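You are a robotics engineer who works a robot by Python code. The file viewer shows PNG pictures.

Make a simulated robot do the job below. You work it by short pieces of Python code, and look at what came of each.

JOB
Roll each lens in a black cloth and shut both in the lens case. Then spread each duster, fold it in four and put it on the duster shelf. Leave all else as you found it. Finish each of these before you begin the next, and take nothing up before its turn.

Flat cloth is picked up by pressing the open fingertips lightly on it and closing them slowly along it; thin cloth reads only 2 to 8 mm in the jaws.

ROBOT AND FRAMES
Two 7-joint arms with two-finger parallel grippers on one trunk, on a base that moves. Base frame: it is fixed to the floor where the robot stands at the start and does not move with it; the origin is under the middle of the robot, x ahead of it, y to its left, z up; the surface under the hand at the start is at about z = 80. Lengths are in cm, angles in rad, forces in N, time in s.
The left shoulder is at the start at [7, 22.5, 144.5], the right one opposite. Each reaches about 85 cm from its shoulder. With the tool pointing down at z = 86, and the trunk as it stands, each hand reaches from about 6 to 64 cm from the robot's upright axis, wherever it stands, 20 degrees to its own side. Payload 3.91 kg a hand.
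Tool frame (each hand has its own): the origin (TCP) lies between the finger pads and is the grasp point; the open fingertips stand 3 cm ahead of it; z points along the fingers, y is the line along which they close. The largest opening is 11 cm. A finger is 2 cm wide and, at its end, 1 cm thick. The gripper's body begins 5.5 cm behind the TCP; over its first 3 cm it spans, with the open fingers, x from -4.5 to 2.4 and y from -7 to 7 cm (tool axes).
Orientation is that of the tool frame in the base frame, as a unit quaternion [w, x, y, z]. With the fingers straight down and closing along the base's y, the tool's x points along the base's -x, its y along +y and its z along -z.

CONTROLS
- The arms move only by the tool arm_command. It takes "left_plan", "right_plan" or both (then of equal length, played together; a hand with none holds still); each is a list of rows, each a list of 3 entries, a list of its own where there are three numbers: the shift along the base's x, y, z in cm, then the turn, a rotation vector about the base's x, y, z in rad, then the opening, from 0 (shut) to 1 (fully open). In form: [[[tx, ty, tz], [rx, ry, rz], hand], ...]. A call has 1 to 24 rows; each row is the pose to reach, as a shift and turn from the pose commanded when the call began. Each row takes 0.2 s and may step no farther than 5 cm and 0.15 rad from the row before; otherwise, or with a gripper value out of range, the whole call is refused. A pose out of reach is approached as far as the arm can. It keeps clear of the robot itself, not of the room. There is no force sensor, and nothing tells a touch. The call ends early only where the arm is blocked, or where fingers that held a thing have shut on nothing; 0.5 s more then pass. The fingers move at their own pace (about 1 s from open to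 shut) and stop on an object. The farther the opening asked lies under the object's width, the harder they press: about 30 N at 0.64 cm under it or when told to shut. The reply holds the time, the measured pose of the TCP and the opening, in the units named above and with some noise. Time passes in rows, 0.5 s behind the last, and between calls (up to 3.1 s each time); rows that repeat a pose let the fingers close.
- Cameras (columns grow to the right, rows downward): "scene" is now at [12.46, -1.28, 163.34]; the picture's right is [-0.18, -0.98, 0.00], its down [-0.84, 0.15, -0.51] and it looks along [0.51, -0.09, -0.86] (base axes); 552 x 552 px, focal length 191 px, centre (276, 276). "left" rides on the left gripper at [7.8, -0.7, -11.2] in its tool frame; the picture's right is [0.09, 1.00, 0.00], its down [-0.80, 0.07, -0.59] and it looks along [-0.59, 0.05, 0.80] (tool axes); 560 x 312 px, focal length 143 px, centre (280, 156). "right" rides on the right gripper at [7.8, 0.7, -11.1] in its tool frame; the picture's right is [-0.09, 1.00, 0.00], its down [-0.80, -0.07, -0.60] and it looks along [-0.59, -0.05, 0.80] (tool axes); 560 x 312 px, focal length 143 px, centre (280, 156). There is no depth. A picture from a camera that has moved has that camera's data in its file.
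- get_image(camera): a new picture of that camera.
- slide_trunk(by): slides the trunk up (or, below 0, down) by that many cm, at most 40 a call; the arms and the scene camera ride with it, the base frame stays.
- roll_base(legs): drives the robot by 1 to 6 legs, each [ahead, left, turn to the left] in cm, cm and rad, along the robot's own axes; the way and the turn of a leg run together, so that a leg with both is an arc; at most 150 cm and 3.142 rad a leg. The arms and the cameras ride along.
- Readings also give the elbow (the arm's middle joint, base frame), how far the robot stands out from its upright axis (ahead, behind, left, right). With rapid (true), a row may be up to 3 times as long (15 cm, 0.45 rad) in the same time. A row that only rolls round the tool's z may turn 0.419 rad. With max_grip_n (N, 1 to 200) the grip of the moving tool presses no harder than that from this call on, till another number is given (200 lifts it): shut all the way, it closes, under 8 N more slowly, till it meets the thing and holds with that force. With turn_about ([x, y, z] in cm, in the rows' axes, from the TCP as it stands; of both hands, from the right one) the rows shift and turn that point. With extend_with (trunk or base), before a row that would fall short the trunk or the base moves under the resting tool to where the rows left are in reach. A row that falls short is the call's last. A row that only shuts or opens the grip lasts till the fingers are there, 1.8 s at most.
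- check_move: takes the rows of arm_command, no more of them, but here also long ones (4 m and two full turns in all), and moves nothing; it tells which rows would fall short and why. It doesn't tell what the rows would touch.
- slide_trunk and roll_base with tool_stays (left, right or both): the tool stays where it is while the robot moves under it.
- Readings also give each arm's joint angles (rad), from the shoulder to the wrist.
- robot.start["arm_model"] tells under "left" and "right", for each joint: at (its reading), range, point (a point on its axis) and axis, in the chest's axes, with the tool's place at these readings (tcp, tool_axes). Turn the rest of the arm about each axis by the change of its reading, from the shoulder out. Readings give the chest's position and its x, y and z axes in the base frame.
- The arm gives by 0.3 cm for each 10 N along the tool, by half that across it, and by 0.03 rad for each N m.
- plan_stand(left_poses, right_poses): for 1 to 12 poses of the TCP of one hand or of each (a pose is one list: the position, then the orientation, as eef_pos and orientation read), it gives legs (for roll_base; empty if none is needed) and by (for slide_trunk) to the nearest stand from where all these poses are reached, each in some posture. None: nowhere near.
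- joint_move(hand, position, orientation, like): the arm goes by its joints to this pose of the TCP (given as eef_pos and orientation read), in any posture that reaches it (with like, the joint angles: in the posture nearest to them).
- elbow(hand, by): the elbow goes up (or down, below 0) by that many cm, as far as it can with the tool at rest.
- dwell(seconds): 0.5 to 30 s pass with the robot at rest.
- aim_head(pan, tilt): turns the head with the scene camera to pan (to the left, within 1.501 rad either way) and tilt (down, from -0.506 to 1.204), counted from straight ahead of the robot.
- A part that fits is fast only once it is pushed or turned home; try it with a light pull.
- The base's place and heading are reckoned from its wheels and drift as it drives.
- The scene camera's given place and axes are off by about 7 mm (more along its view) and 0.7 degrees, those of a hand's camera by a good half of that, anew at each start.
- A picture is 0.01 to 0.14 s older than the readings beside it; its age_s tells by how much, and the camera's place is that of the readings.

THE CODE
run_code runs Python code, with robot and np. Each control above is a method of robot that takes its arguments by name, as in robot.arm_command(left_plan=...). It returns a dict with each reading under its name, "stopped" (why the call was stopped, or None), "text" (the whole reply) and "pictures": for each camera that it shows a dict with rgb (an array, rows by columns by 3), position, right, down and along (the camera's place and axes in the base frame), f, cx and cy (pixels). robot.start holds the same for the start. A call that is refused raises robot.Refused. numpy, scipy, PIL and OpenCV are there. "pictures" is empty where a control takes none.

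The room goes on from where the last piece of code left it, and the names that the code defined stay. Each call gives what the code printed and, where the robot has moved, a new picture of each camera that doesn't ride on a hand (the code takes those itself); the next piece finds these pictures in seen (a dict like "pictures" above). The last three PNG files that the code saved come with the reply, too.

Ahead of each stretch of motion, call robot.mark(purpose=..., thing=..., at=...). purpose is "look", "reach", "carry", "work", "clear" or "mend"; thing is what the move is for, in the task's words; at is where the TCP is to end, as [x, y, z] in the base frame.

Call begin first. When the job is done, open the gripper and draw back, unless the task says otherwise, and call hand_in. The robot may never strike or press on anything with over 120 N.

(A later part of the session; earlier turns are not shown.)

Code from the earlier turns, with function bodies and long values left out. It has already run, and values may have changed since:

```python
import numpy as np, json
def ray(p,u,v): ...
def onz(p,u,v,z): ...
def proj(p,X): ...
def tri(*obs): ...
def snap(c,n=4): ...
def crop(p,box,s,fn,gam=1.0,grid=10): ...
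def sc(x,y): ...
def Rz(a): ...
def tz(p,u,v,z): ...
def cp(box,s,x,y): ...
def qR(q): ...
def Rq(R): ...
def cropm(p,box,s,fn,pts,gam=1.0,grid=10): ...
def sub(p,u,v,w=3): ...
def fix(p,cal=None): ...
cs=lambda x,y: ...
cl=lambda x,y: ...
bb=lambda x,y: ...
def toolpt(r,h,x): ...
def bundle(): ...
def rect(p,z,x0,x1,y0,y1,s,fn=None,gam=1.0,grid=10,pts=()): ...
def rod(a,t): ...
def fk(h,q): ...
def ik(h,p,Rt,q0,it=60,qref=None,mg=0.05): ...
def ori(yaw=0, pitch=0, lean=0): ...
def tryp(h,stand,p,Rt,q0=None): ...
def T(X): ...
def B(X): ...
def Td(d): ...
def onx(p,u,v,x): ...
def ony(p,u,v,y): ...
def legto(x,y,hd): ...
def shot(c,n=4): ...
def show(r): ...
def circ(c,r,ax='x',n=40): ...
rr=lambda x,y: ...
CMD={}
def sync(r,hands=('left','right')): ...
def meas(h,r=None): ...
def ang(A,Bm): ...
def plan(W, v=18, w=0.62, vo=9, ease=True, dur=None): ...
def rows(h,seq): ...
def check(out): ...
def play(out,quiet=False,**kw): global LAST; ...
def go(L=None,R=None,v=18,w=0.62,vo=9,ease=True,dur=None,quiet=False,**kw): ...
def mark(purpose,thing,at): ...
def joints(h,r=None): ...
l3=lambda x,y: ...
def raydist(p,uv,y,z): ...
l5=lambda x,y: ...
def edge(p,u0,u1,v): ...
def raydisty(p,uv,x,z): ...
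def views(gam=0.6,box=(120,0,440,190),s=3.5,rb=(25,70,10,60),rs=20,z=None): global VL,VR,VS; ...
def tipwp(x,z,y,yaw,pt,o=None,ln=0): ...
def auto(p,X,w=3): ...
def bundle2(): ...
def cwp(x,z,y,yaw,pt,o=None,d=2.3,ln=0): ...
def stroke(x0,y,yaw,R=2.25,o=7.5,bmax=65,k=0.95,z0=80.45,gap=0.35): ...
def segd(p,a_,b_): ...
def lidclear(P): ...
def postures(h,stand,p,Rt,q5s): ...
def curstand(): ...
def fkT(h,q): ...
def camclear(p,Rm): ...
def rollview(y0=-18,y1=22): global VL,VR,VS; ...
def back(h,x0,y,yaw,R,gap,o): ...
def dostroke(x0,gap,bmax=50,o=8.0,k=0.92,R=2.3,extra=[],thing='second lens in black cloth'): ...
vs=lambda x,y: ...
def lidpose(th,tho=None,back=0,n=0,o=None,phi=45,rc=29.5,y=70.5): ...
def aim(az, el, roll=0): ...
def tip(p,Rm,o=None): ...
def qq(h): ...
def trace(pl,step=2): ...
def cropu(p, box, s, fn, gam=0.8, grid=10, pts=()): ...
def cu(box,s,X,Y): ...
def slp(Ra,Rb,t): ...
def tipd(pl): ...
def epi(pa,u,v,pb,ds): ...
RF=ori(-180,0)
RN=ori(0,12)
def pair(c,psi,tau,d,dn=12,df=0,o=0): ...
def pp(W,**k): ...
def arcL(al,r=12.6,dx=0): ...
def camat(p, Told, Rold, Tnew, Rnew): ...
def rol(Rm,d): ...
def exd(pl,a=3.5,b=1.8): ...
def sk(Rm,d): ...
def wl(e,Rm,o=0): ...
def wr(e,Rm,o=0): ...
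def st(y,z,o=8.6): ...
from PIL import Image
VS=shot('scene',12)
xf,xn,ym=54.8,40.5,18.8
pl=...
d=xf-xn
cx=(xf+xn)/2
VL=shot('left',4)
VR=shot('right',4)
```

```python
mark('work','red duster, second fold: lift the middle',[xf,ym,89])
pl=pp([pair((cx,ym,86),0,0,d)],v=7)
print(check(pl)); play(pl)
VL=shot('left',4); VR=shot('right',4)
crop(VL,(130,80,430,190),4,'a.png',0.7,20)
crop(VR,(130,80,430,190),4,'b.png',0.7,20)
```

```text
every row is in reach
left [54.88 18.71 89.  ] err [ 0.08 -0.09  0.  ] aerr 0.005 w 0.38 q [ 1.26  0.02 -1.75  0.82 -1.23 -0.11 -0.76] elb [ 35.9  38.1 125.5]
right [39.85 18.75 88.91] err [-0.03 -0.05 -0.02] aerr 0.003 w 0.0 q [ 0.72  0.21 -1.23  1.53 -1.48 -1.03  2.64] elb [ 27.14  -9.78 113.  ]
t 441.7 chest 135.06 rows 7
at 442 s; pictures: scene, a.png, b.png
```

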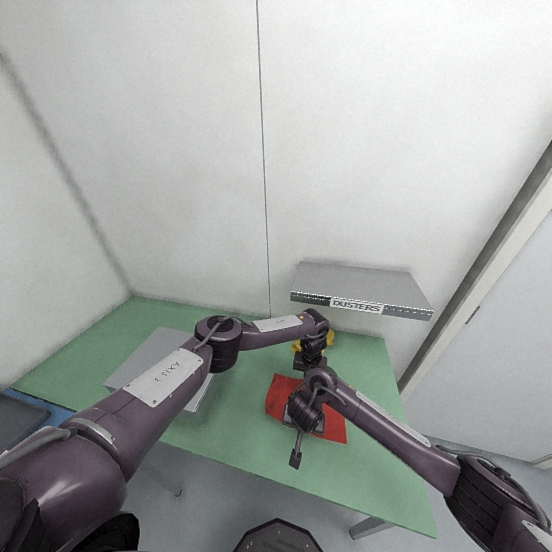

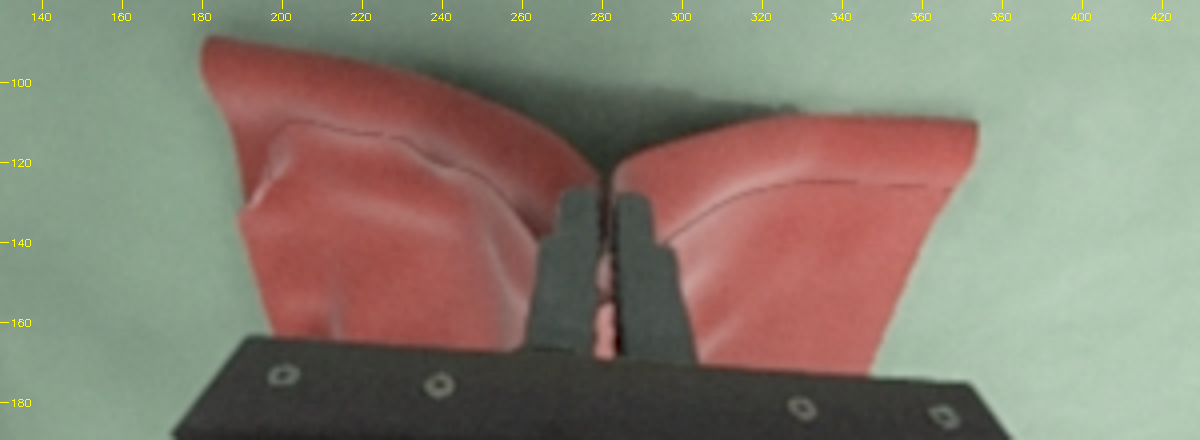

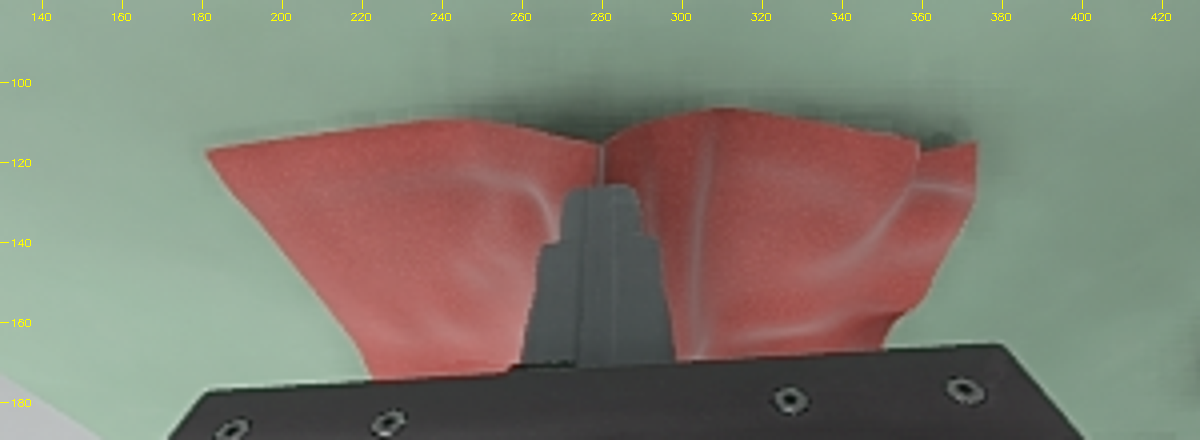

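```python
mark('work','red duster, second fold: lift until the halves hang together',[55,19,101])
pl=pp([pair((cx,ym,93),0,0,d,16,0),pair((cx+0.3,18,97.5),6,2,d,22,0),pair((48.5,16,98.8),30,10,d,26,0)],v=8,w=0.45)
print(check(pl)); play(pl)
VL=shot('left',4); VR=shot('right',4); VS=shot('scene',4)
crop(VL,(160,30,400,190),5,'a.png',0.7,20)
crop(VR,(160,30,400,190),5,'b.png',0.7,20)
crop(VS,(230,290,380,440),7,'c.png',0.7,20)
```

```text
right hand would fall short: row 5, 6, 7, 8, 9, 10 (row 5: joint 5, 7 at its end (1 is at the shoulder); short by 0.6 cm and 0.0 rad; another posture of the arm reaches the last pose; with extend_with the robot looks for a place from which the rows are in reach)
!! time_s: 443.3
left_eef_pos: [57.62, -6.4, 95.17]
left_orientation: [-0.002, 0.976, -0.217, -0.001]
left_width: 0.38
left_joint angles: [1.354, 0.089, -1.679, 0.983, -1.346, -0.112, -0.668]
left_elbow: [50.3, 20.7, 128.5]
right_eef_pos: [43.96, -0.01, 94.47]
right_orientation: [0.127, 0.217, 0.968, -0.026]
right_width: 0.0
right_joint angles: [1.124, 0.223, -1.595, 1.716, -1.47, -0.712, 3.028]
right_elbow: [26.3, -23.7, 122.2]
right hand out of reach, approached as far as the arm can: row 5 (row 5: joint 5, 7 at its end (1 is at the shoulder); short by 0.6 cm and 0.0 rad)
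left joints allow a turn about the tool's z of: [2.793, -3.665]
right joints allow a turn about the tool's z of: [0.0, -6.283]
trunk travel left (down, up): [-84.6, 9.4]
robot x, y, heading: [7.63, 15.45, -0.448]
stands out: [65.0, 26.0, 30.0, 32.0]
chest position: [8.15, 15.12, 135.09]
chest axes: [[0.9026, -0.4304, -0.0047], [0.4304, 0.9026, 0.0001], [0.0042, -0.0021, 1.0]]
head pan, tilt: [0.251, 0.579]
at 443 s; pictures: scene, a.png, b.png, c.png
```

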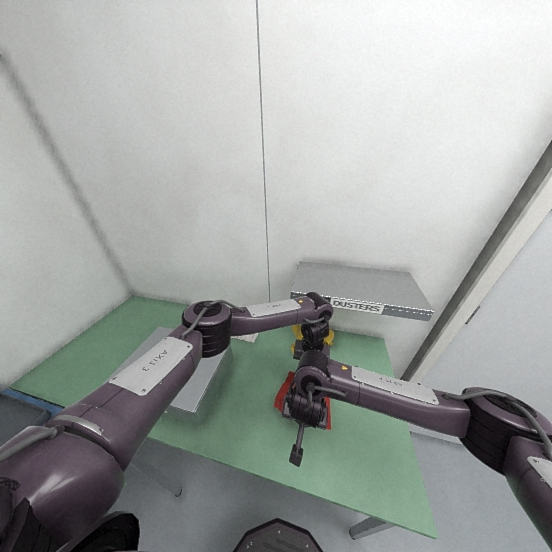

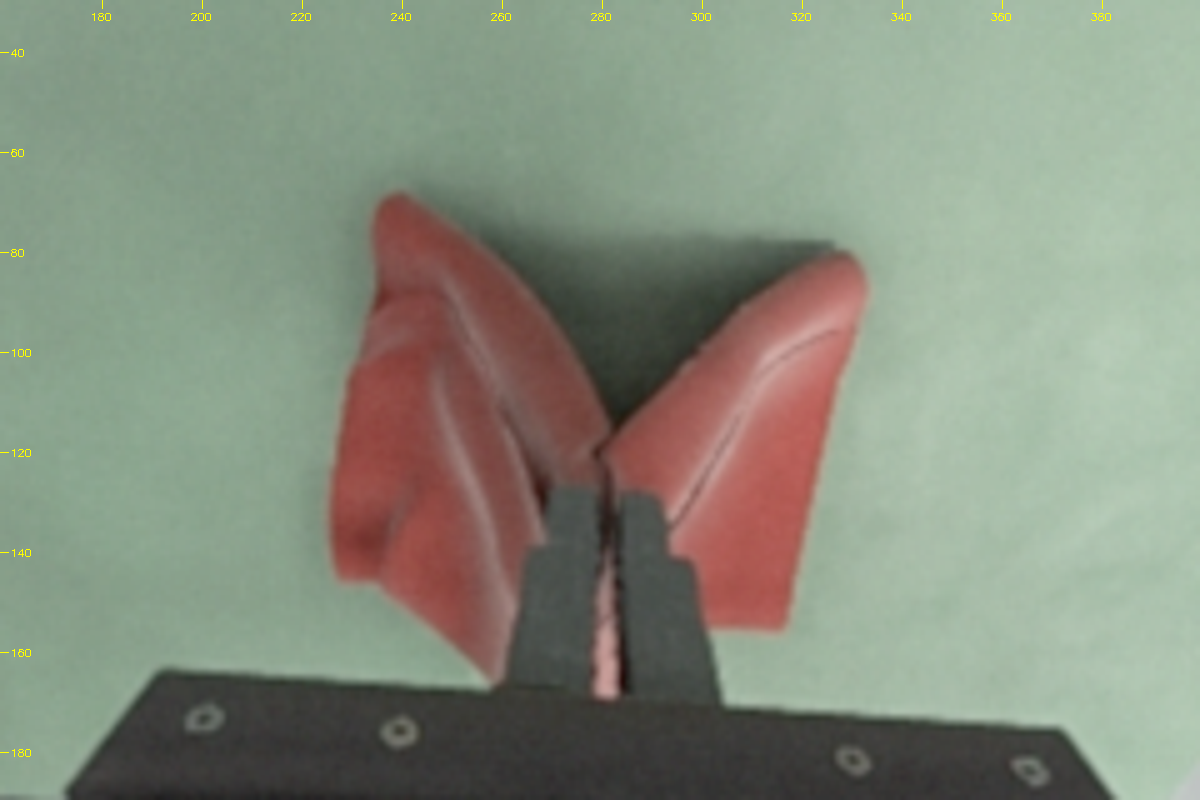

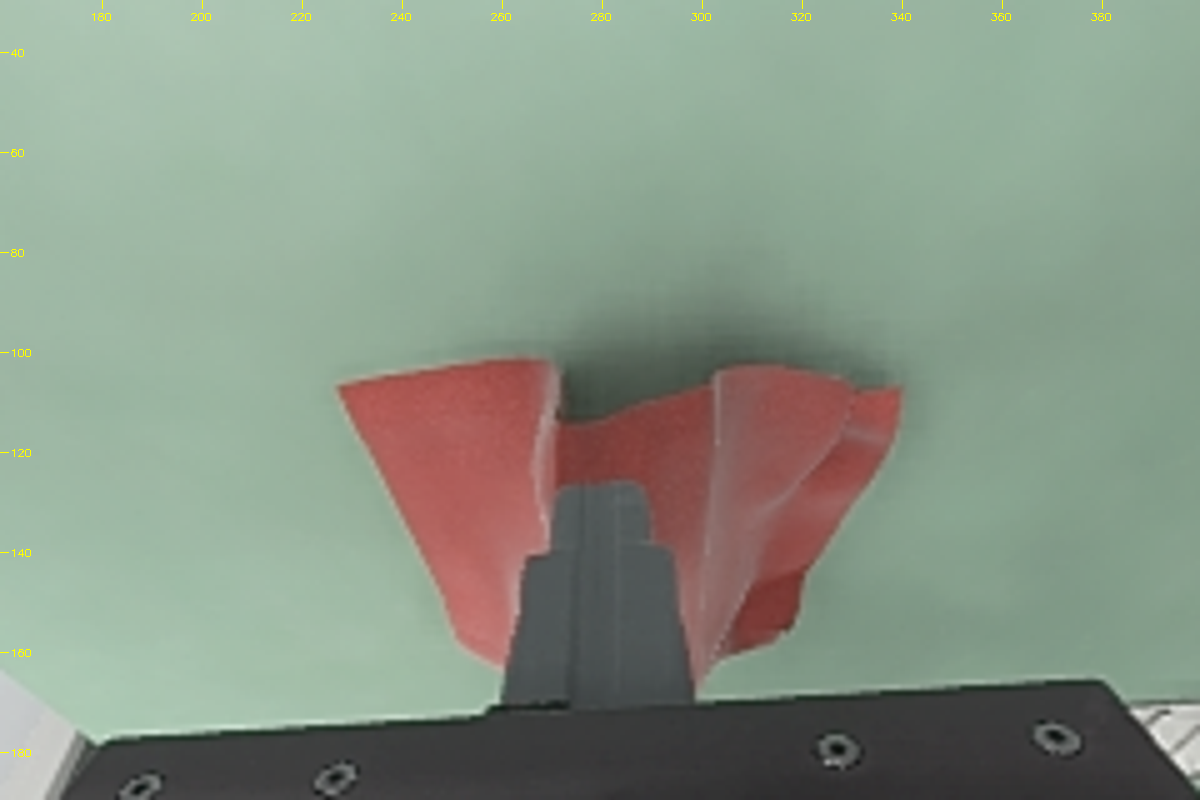

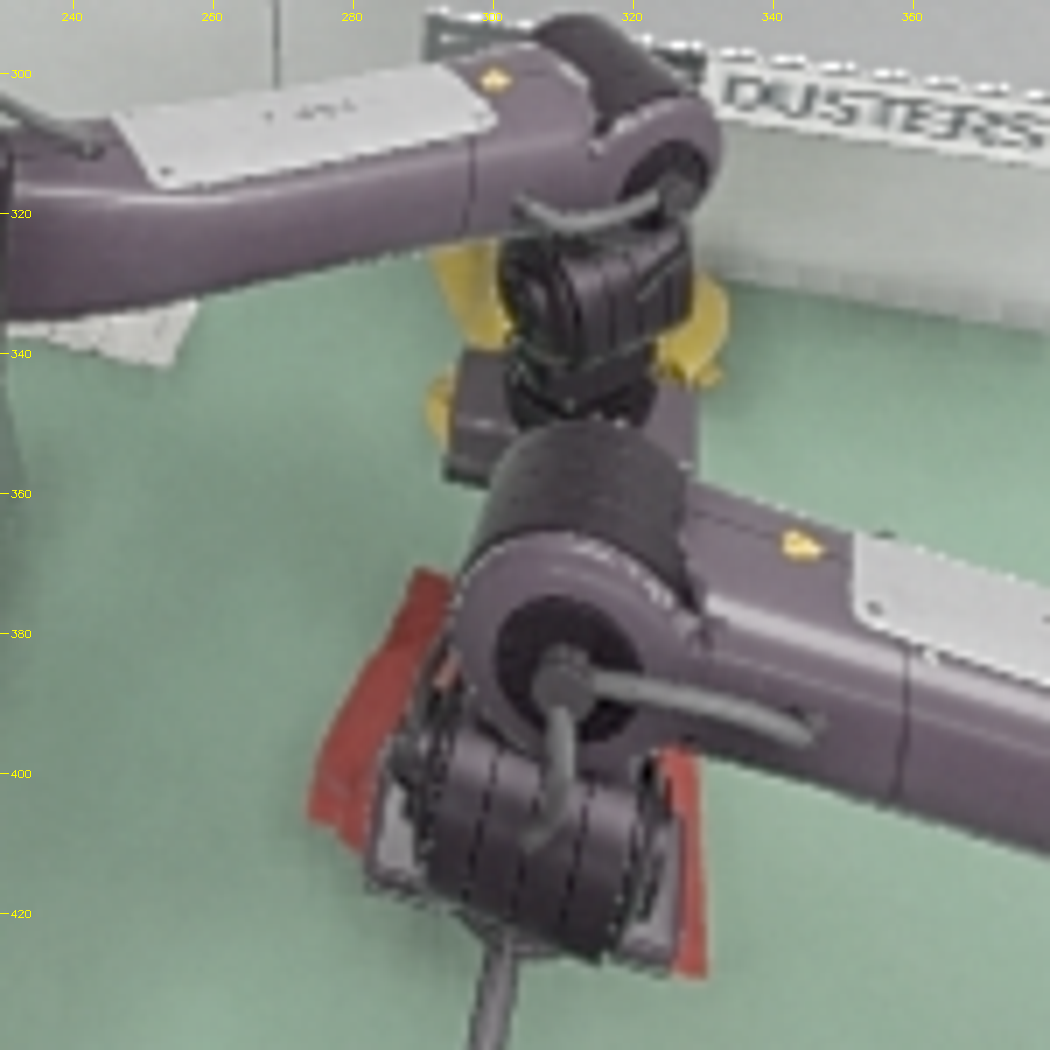

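```python
CMD['left'][2]=0;CMD['right'][2]=0
for h in CMD: print(h,CMD[h][0]+3*CMD[h][1][:,2],CMD[h][1][:,2])
print('right cam',[np.round(tz(VR,u,v,80.3),1) for u,v in [(227.5,106.5),(270,101.5),(272,114),(290,111),(303,104),(330,106),(340,107)]])
print('left cam',[np.round(tz(VL,u,v,80.3),1) for u,v in [(238,68),(330,81),(228,145),(317,155)]])
print('scene',[np.round(tz(VS,u,v,80.3),1) for u,v in [(274,406),(330,428),(290,371)]])
VR=shot('right',12)
crop(VR,(215,85,350,180),9,'a.png',0.7,10)
```

```text
left [54.86 18.73 92.17] [-0.  0. -1.]
right [40.56 18.71 91.57] [ 0.26  0.   -0.97]
right cam [array([43.2,  9.3, 80.3]), array([43. , 17. , 80.3]), array([45.5, 17. , 80.3]), array([45.2, 20.4, 80.3]), array([44. , 22.8, 80.3]), array([44.9, 27.7, 80.3]), array([45.3, 29.5, 80.3])]
left cam [array([59.9, 26.2, 80.3]), array([59.5, 10.9, 80.3]), array([44.9, 29.7, 80.3]), array([44.1,  9.3, 80.3])]
scene [array([45.5, 29.4, 80.3]), array([43.7,  9.6, 80.3]), array([59.9, 26.3, 80.3])]
at 443 s; pictures: a.png
```

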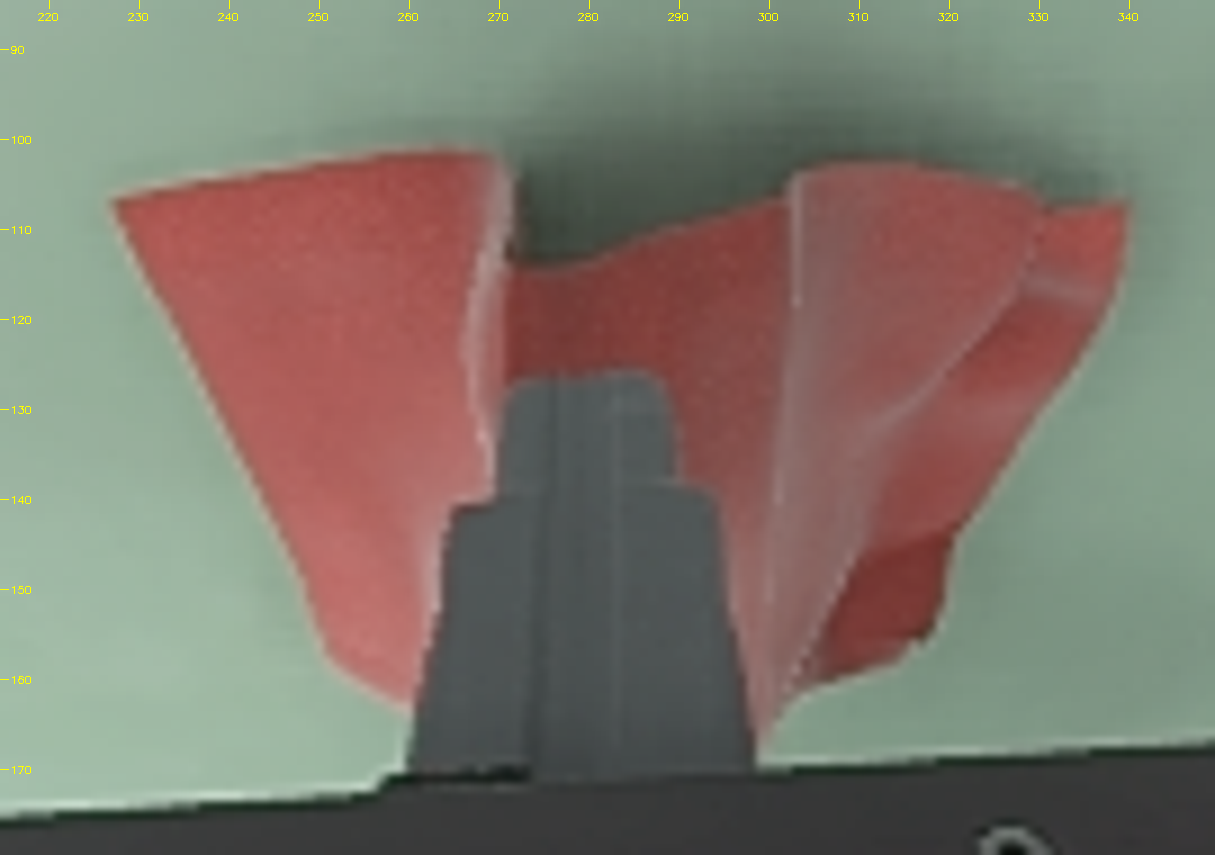

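```python
def safe(pl,**kw):
    c=check(pl)
    if c.strip()!='every row is in reach':
        print('NOT PLAYED:',c);return False
    return play(pl,**kw)
mark('mend','red duster, lay the strip down again',[55.5,18.7,89])
pl=plan({'left':[tip((55.3,18.7,86.5),RF,0)],'right':[tip((39.0,18.7,87.5),ori(0,8),3.0)]},v=5)
safe(pl)
VL=shot('left',4); VR=shot('right',4); VS=shot('scene',4)
crop(VL,(130,50,430,190),4,'a.png',0.7,20)
crop(VR,(130,50,430,190),4,'b.png',0.7,20)
rect(VS,80.5,30,65,-5,45,20,'c.png',0.8,5)
```

```text
left [55.27 18.65 89.5 ] err [-0.03 -0.05  0.  ] aerr 0.005 w 0.38 q [ 1.27  0.02 -1.74  0.81 -1.23 -0.1  -0.76] elb [ 36.04  38.05 125.7 ]
right [38.53 18.74 90.42] err [-0.06  0.04 -0.05] aerr 0.009 w 3.1 q [ 1.12  0.21 -1.68  1.62 -1.35 -0.6   2.93] elb [ 33.85  -9.72 121.9 ]
t 445.7 chest 135.0 rows 8
at 446 s; pictures: scene, a.png, b.png, c.png
```

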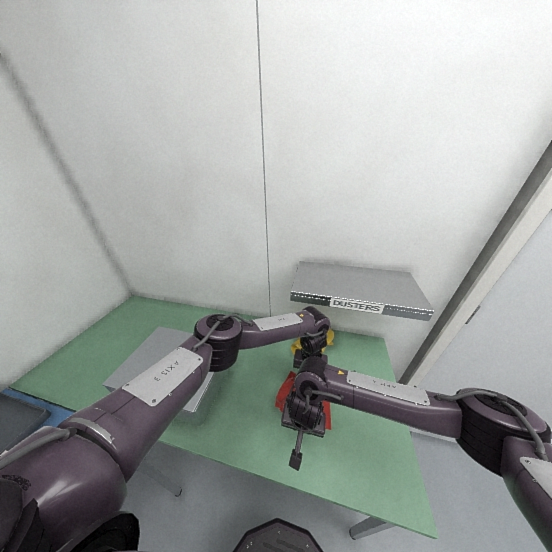

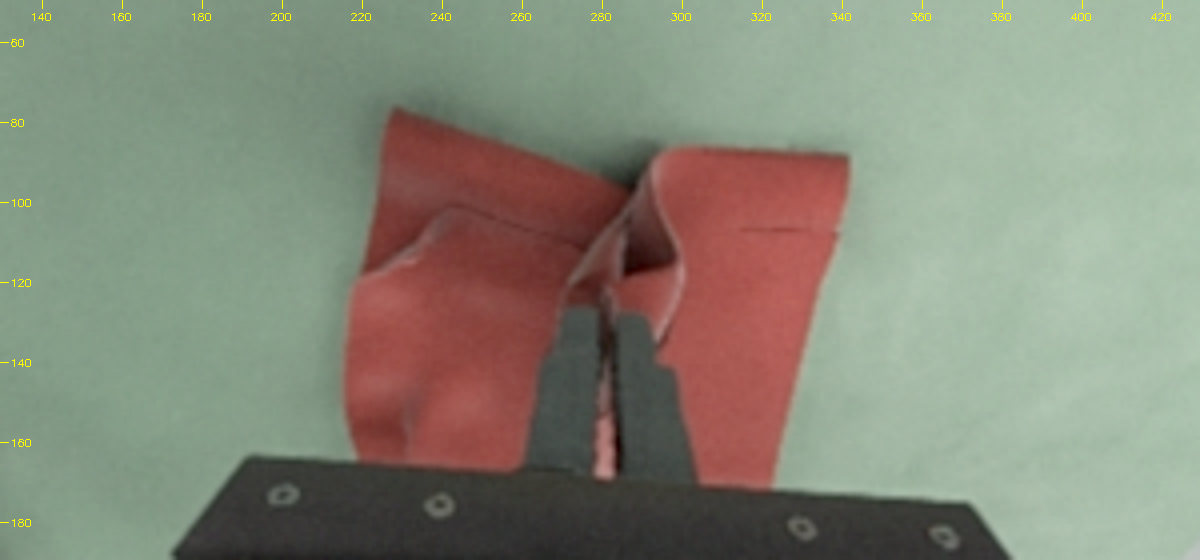

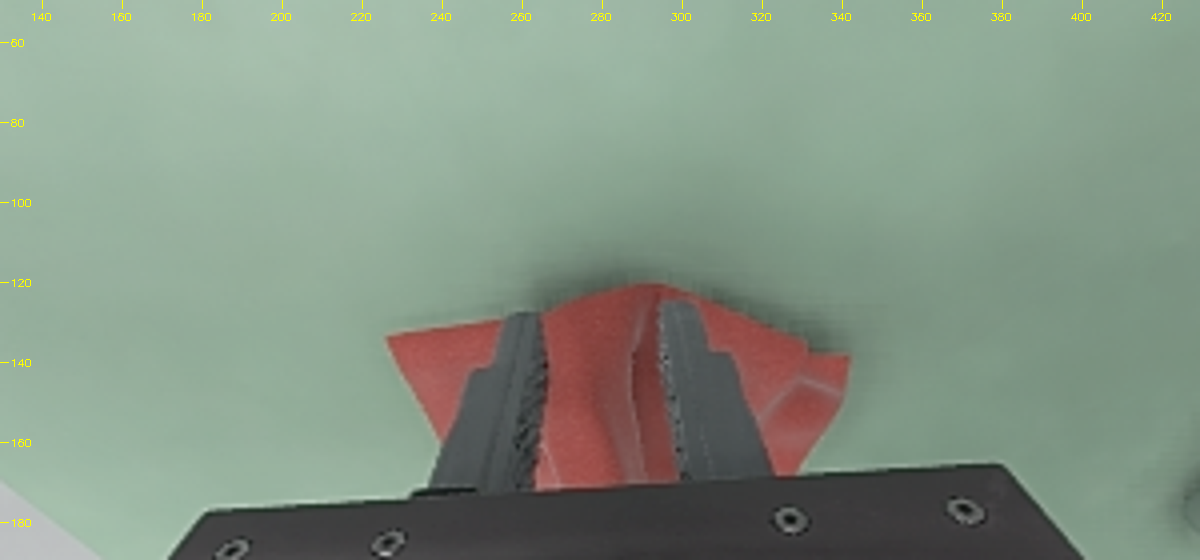

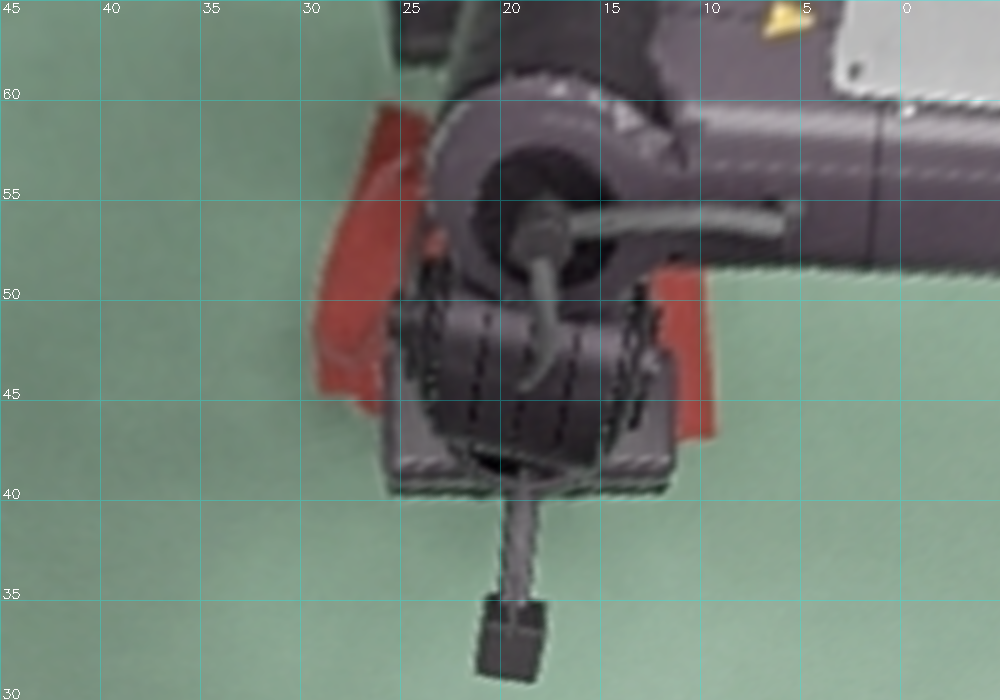

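```python
VL=shot('left',12); VR=shot('right',12)
crop(VR,(215,105,355,185),9,'a.png',0.7,10)
crop(VL,(205,65,355,180),8,'b.png',0.7,10)
print(T(VR['position']),T(VL['position']))
print('right cam',[np.round(tz(VR,u,v,80.3),1) for u,v in [(226.5,133.5),(255,129.5),(265,128),(292,120),(331,135),(343,138)]])
for z in (80.3,82,84,86): print(z,np.round(tz(VR,292,120,z),1),np.round(tz(VR,288,145,z),1),np.round(tz(VR,291,169,z),1))
```

```text
[ 29.45  19.32 100.39] [ 63.29  19.5  101.55]
right cam [array([43.1,  9.3, 80.3]), array([42.7, 14.3, 80.3]), array([42.6, 16. , 80.3]), array([41.4, 20.5, 80.3]), array([45. , 27.2, 80.3]), array([45.8, 29.4, 80.3])]
80.3 [41.4 20.5 80.3] [46.6 19.6 80.3] [53.5 20.  80.3]
82 [40.4 20.4 82. ] [45.1 19.6 82. ] [51.4 20.  82. ]
84 [39.2 20.3 84. ] [43.4 19.6 84. ] [49.  19.9 84. ]
86 [38.  20.2 86. ] [41.7 19.6 86. ] [46.6 19.8 86. ]
at 446 s; pictures: a.png, b.png
```

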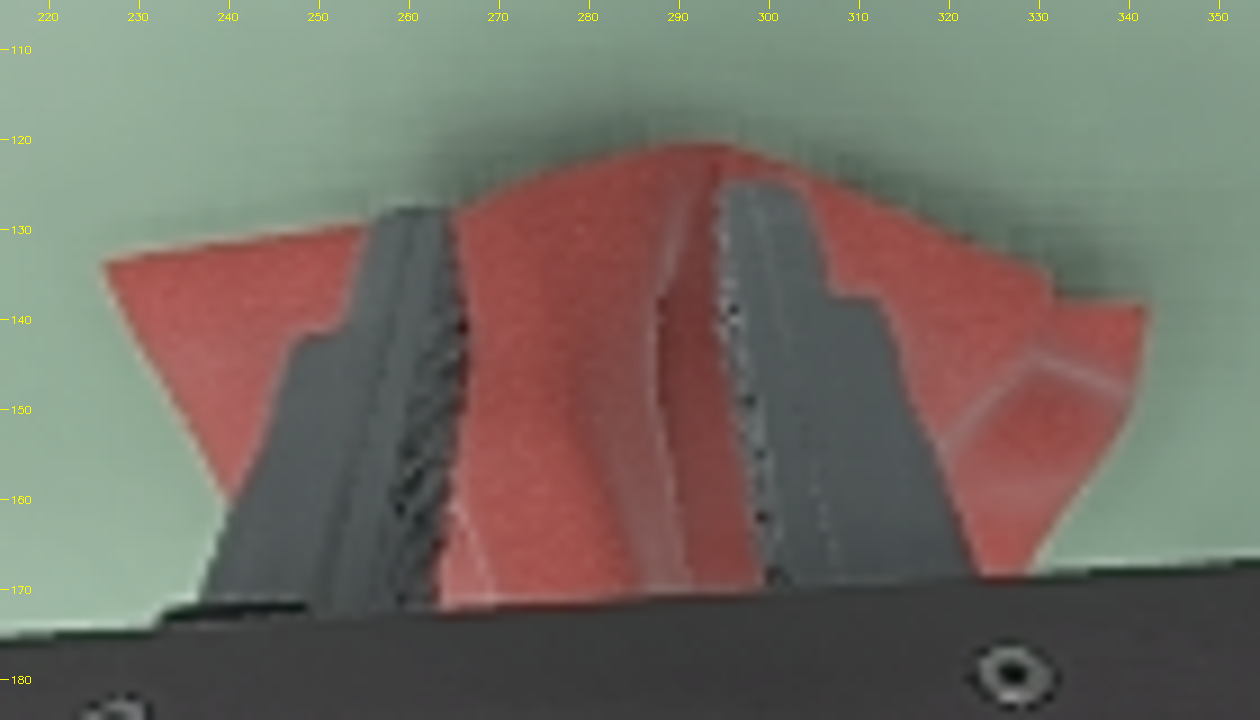

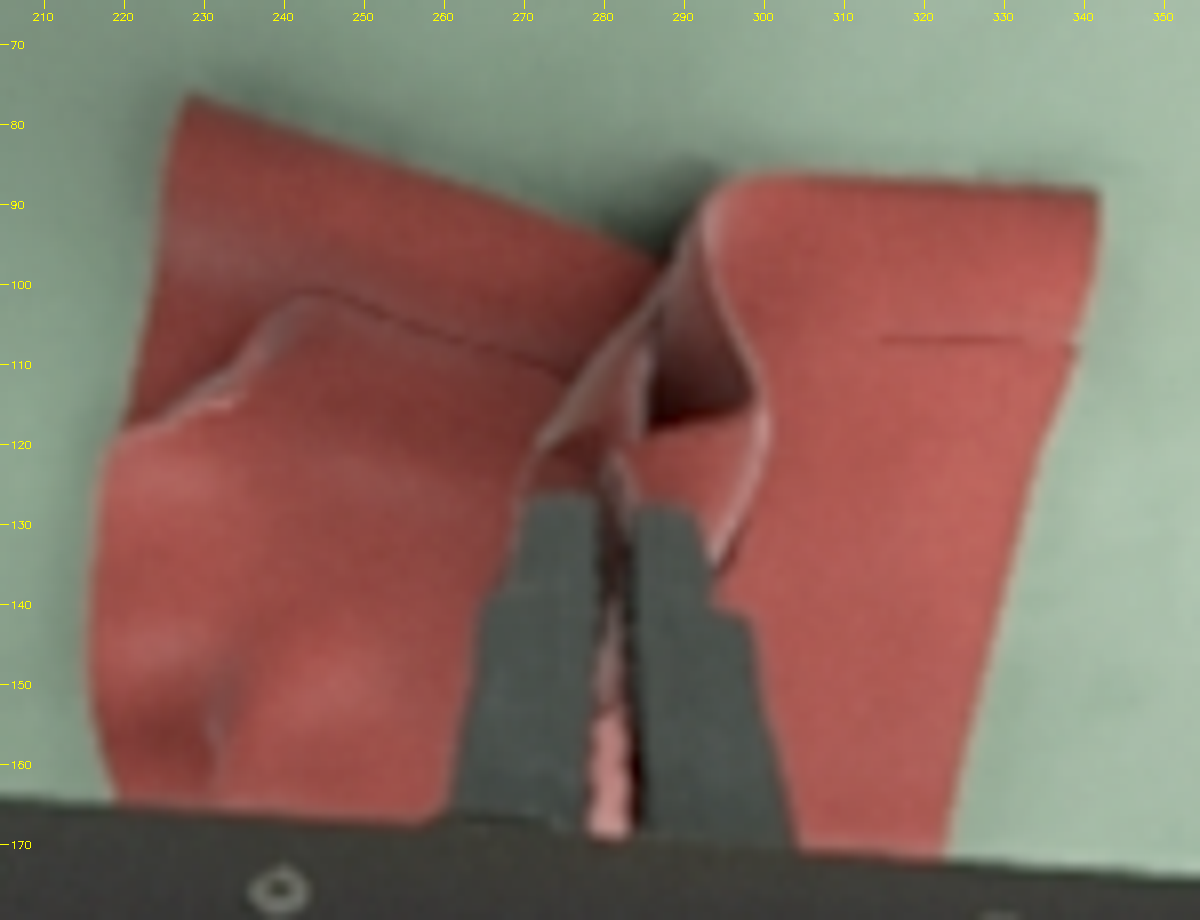

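```python
for z in (80.2,80.5):
    print(z,[np.round(tz(VL,u,v,z),1) for u,v in [(342,88),(339.5,107.5),(334,122),(323,170),(228.5,76),(221,117),(216,145),(243,101),(297,86.5),(287,98)]])
VS=shot('scene',12)
print([np.round(tz(VS,u,v,80.3),1) for u,v in [(274,406),(330.5,428.5),(290,371)]])
crop(VS,(265,355,345,440),12,'a.png',0.7,10)
rect(VL,80.3,40,65,5,33,36,'b.png',0.7,5)
```

```text
80.2 [array([59.9, 10.6, 80.2]), array([57.2, 10.1, 80.2]), array([54.9, 10.2, 80.2]), array([44.8,  9.2, 80.2]), array([60. , 26. , 80.2]), array([54.3, 27.8, 80.2]), array([49. , 29.5, 80.2]), array([57. , 24.3, 80.2]), array([59.5, 16.8, 80.2]), array([57.9, 18. , 80.2])]
80.5 [array([59.9, 10.7, 80.5]), array([57.3, 10.2, 80.5]), array([55.1, 10.3, 80.5]), array([45. ,  9.4, 80.5]), array([60.1, 25.9, 80.5]), array([54.4, 27.7, 80.5]), array([49.2, 29.4, 80.5]), array([57.1, 24.2, 80.5]), array([59.6, 16.8, 80.5]), array([58. , 18. , 80.5])]
[array([45.5, 29.5, 80.3]), array([43.5,  9.4, 80.3]), array([59.9, 26.3, 80.3])]
at 446 s; pictures: a.png, b.png
```

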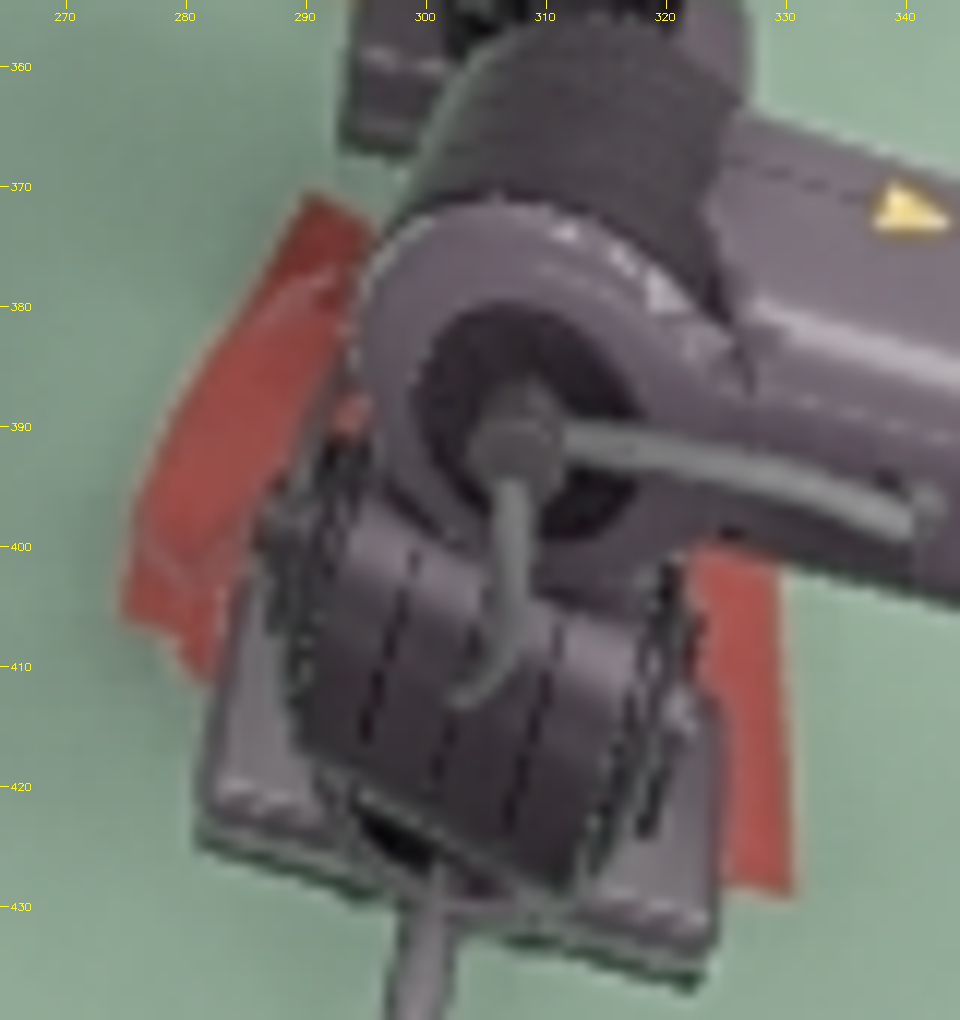

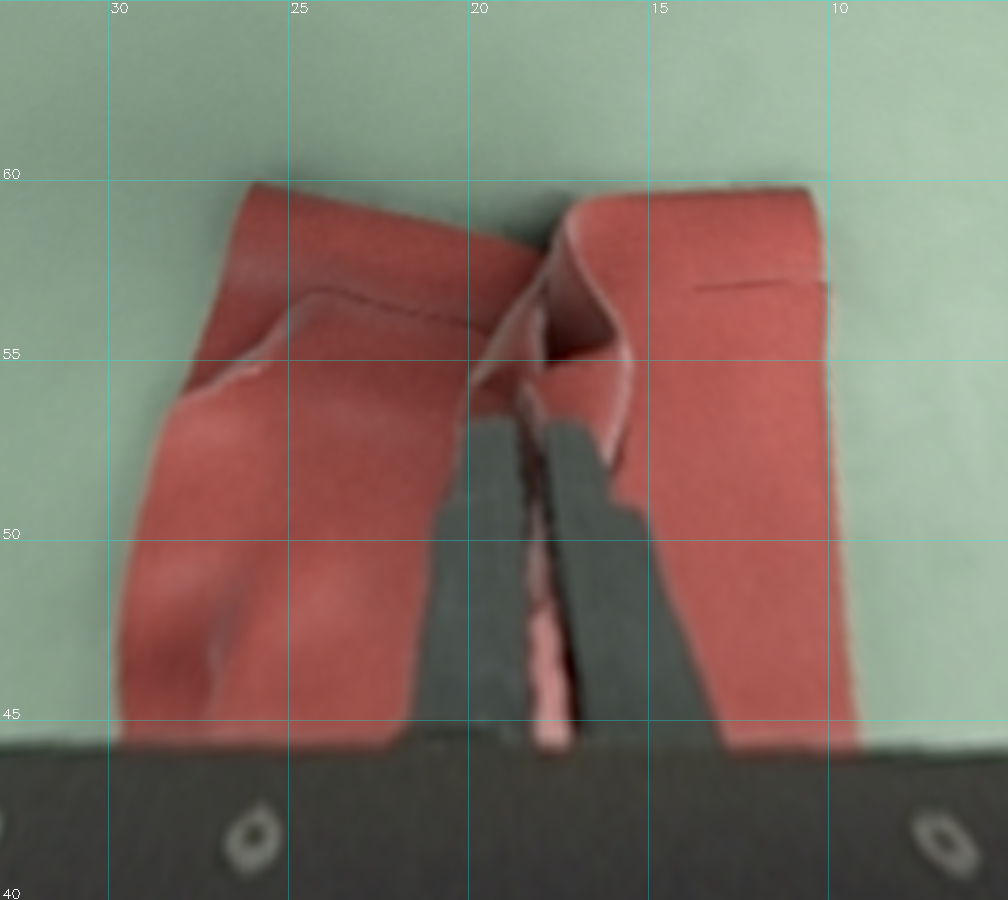

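```python
RLL=ori(-104,0);RLR=ori(90,0)
pl=plan({'left':[tip((55.3,18.7,86.7),RF,2.2),tip((55.8,20.5,89),ori(-165,0),3.2),tip((58.2,25,87),ori(-120,0),3.2),tip((58.9,25.4,83.2),RLL,3.2)],
         'right':[tip((38.8,18,88),ori(3,6),3.2),tip((42,13,89),ori(25,4),3.2),tip((55,10.5,87),ori(75,0),3.2),tip((59.1,11.6,83.2),RLR,3.2)]},v=14,w=0.65)
print(check(pl))
pl2=plan({'left':[tip((55.3,18.7,86.7),RF,2.2),tip((55.8,20.5,89),ori(-165,0),3.2),tip((58.2,25,87),ori(-120,0),3.2),tip((58.9,25.4,80),RLL,3.2)],
         'right':[tip((38.8,18,88),ori(3,6),3.2),tip((42,13,89),ori(25,4),3.2),tip((55,10.5,87),ori(75,0),3.2),tip((59.1,11.6,80),RLR,3.2)]},v=14,w=0.65)
print(check(pl2))
for h in ('left','right'): print([j['range'] for j in robot.start['arm_model'][h]['joints']] if 'joints' in robot.start['arm_model'][h] else robot.start['arm_model'][h])
```

```text
every row is in reach
every row is in reach
{'at': [-0.29845, 0.03368, -0.21939, 2.04553, -0.18937, -1.74882, 0.40596], 'range': [[-1.15192, 2.96706], [-0.40143, 2.56563], [-2.56563, 2.56563], [0.03491, 2.51327], [-1.46608, 1.46608], [-2.00713, 2.00713], [-3.00197, 3.00197]], 'point': [[6.68, 15.5, 0.03], [6.68, 22.5, 0.03], [4.05, 22.8, -8.57], [-0.21, 23.08, -29.23], [27.53, 16.99, -26.14], [34.31, 14.07, -24.79], [34.33, 14.07, -30.29]], 'axis': [[0.0, -1.0, 0.0], [0.9565, 0.0, -0.2918], [0.2917, -0.0337, 0.9559], [-0.2177, -0.9755, 0.032], [-0.1663, 0.0694, 0.9836], [-0.3949, -0.9187, -0.0019], [-0.0037, -0.0005, 1.0]], 'slides': [False, False, False, False, False, False, False], 'tcp': [34.38, 14.08, -43.79], 'tool_axes': [[-1.0, -0.0001, -0.0037], [-0.0001, 1.0, 0.0005], [0.0037, 0.0005, -1.0]]}
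{'at': [-0.08692, 0.00367, -0.1857, 1.79961, -0.09338, -1.71287, 0.27768], 'range': [[-1.15192, 2.96706], [-0.40143, 2.56563], [-2.56563, 2.56563], [0.03491, 2.51327], [-1.46608, 1.46608], [-2.00713, 2.00713], [-3.00197, 3.00197]], 'point': [[6.68, -15.5, 0.03], [6.68, -22.5, 0.03], [5.91, -22.53, -8.93], [6.1, -22.24, -30.03], [34.1, -17.01, -27.89], [41.24, -14.98, -26.81], [41.26, -14.98, -32.31]], 'axis': [[0.0, -1.0, 0.0], [-0.9964, 0.0, 0.0846], [-0.0846, -0.0037, -0.9964], [0.1843, -0.9828, -0.012], [0.1396, 0.0383, -0.9895], [0.2742, -0.9617, 0.0015], [0.0035, -0.0006, -1.0]], 'slides': [False, False, False, False, False, False, False], 'tcp': [41.3, -14.99, -45.81], 'tool_axes': [[-1.0, 0.0, -0.0035], [0.0, 1.0, -0.0006], [0.0035, -0.0006, -1.0]]}
at 446 s; pictures: scene
```

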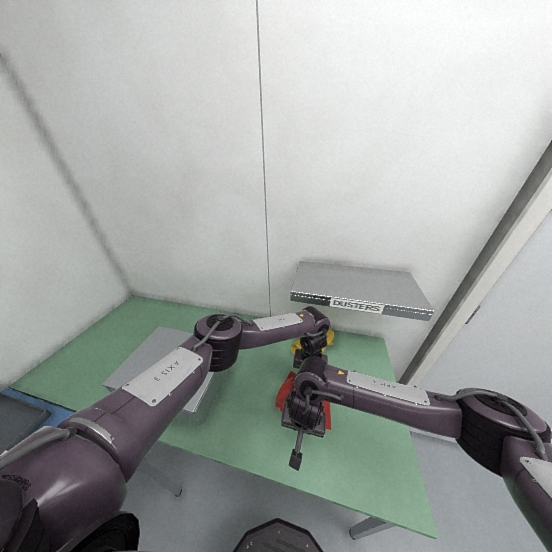

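```python
mark('mend','red duster, its two far corners',[58.9,25.4,86])
pl=plan({'left':[tip((55.3,18.7,86.5),RF,2.0),tip((55.8,20.5,89),ori(-165,0),3.2),tip((58.2,25,87),ori(-120,0),3.2),tip((58.9,25.4,83.0),RLL,3.2)],
         'right':[tip((39.5,17.5,88),ori(6,6),3.2),tip((44,13,89),ori(28,4),3.2),tip((55.5,10.5,87),ori(75,0),3.2),tip((59.1,11.6,83.0),RLR,3.2)]},v=14,w=0.65,dur=[0.7,None,None,None])
safe(pl)
VL=shot('left',8); VR=shot('right',8); VS=shot('scene',4)
crop(VL,(160,60,420,190),4.5,'a.png',0.7,20)
crop(VR,(160,60,420,190),4.5,'b.png',0.7,20)
a=rect(VL,80.4,45,68,4,34,25,None,0.7,5);b=rect(VR,80.4,45,68,4,34,25,None,0.7,5)
Image.fromarray(np.hstack([a,b])).save('c.png')
```

```text
left [58.88 25.4  86.06] err [-0.02  0.    0.06] aerr 0.008 w 3.04 q [ 1.14  0.04 -1.5   0.52 -1.21 -0.26  0.18] elb [ 34.8   38.57 122.7 ]
right [59.43 11.79 85.92] err [ 0.33  0.19 -0.08] aerr 0.005 w 3.1 q [ 1.25 -0.18 -2.12  0.38 -1.07  0.3   0.71] elb [ 34.57   1.45 124.8 ]
t 450.2 chest 135.08 rows 17
at 450 s; pictures: scene, a.png, b.png, c.png
```

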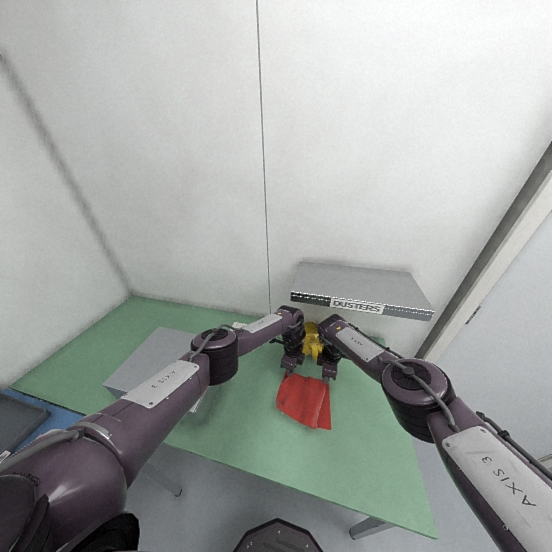

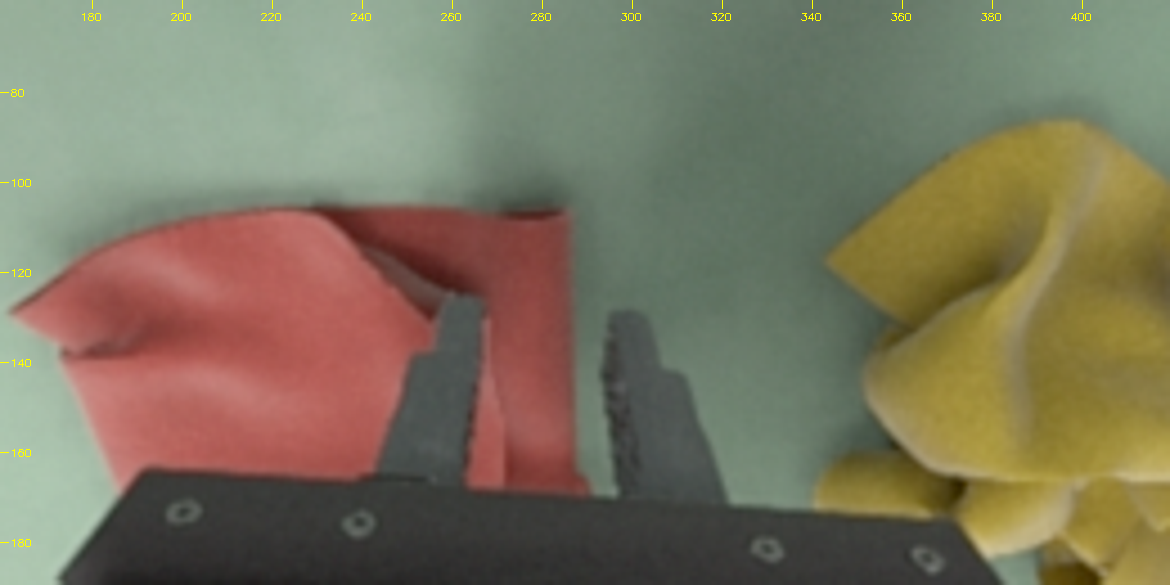

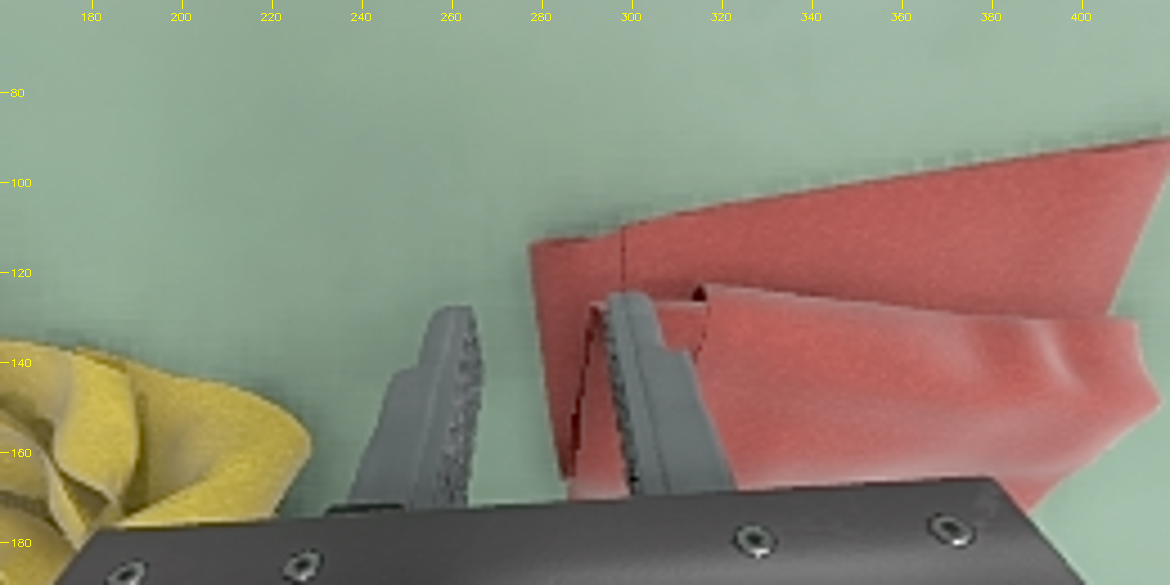

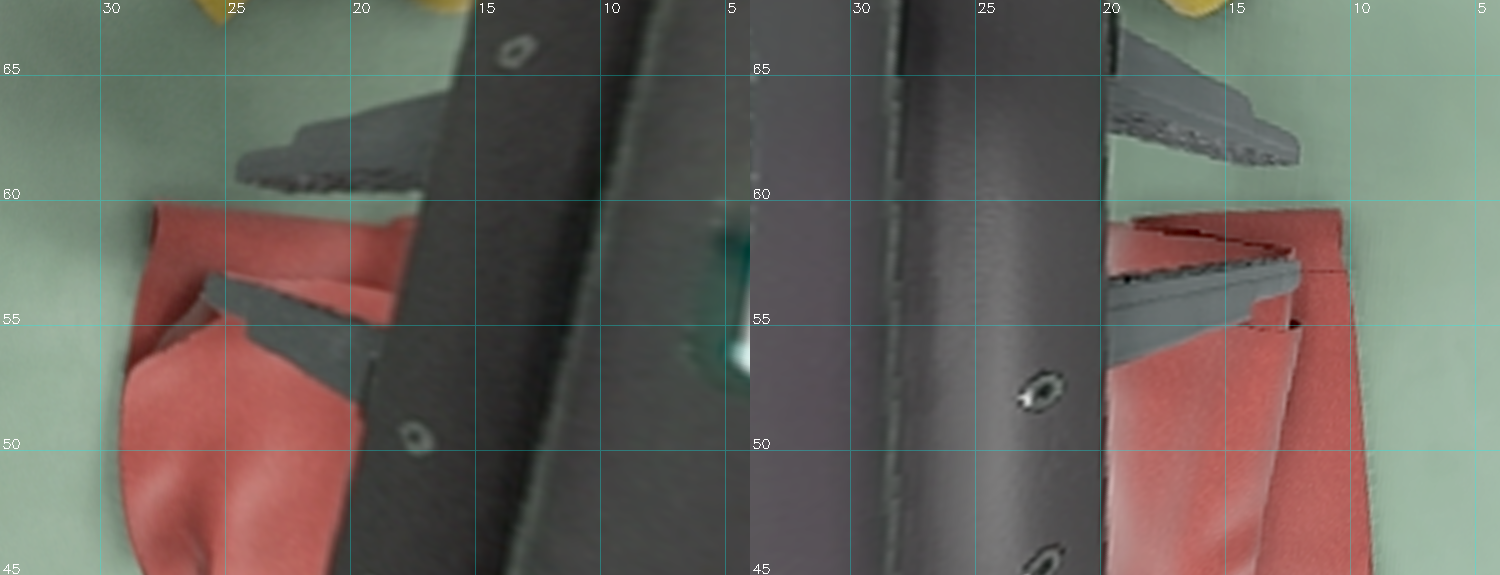

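```python
VL=shot('left',16); VR=shot('right',16); VS=shot('scene',12)
crop(VL,(225,95,305,150),14,'a.png',0.6,10)
crop(VR,(265,95,345,150),14,'b.png',0.6,10)
crop(VS,(270,355,345,440),12,'c.png',0.7,10)
print([np.round(tz(VL,u,v,80.2),1) for u,v in [(287,106),(288,160),(271,107),(230,106),(162,129),(268,130),(272,160)]])
print([np.round(tz(VR,u,v,80.2),1) for u,v in [(277,113.5),(284,160),(298.5,110),(420,90),(291,127),(316,123)]])
```

```text
[array([60. , 27.8, 80.2]), array([59.1, 19.4, 80.2]), array([58. , 28. , 80.2]), array([53.1, 28.9, 80.2]), array([42.8, 27.5, 80.2]), array([57. , 25. , 80.2]), array([56.6, 19.8, 80.2])]
[array([59.7, 10.4, 80.2]), array([59.3, 17.6, 80.2]), array([57.1, 10.2, 80.2]), array([43.8,  9. , 80.2]), array([58.1, 12.3, 80.2]), array([54.9, 12. , 80.2])]
at 450 s; pictures: a.png, b.png, c.png
```

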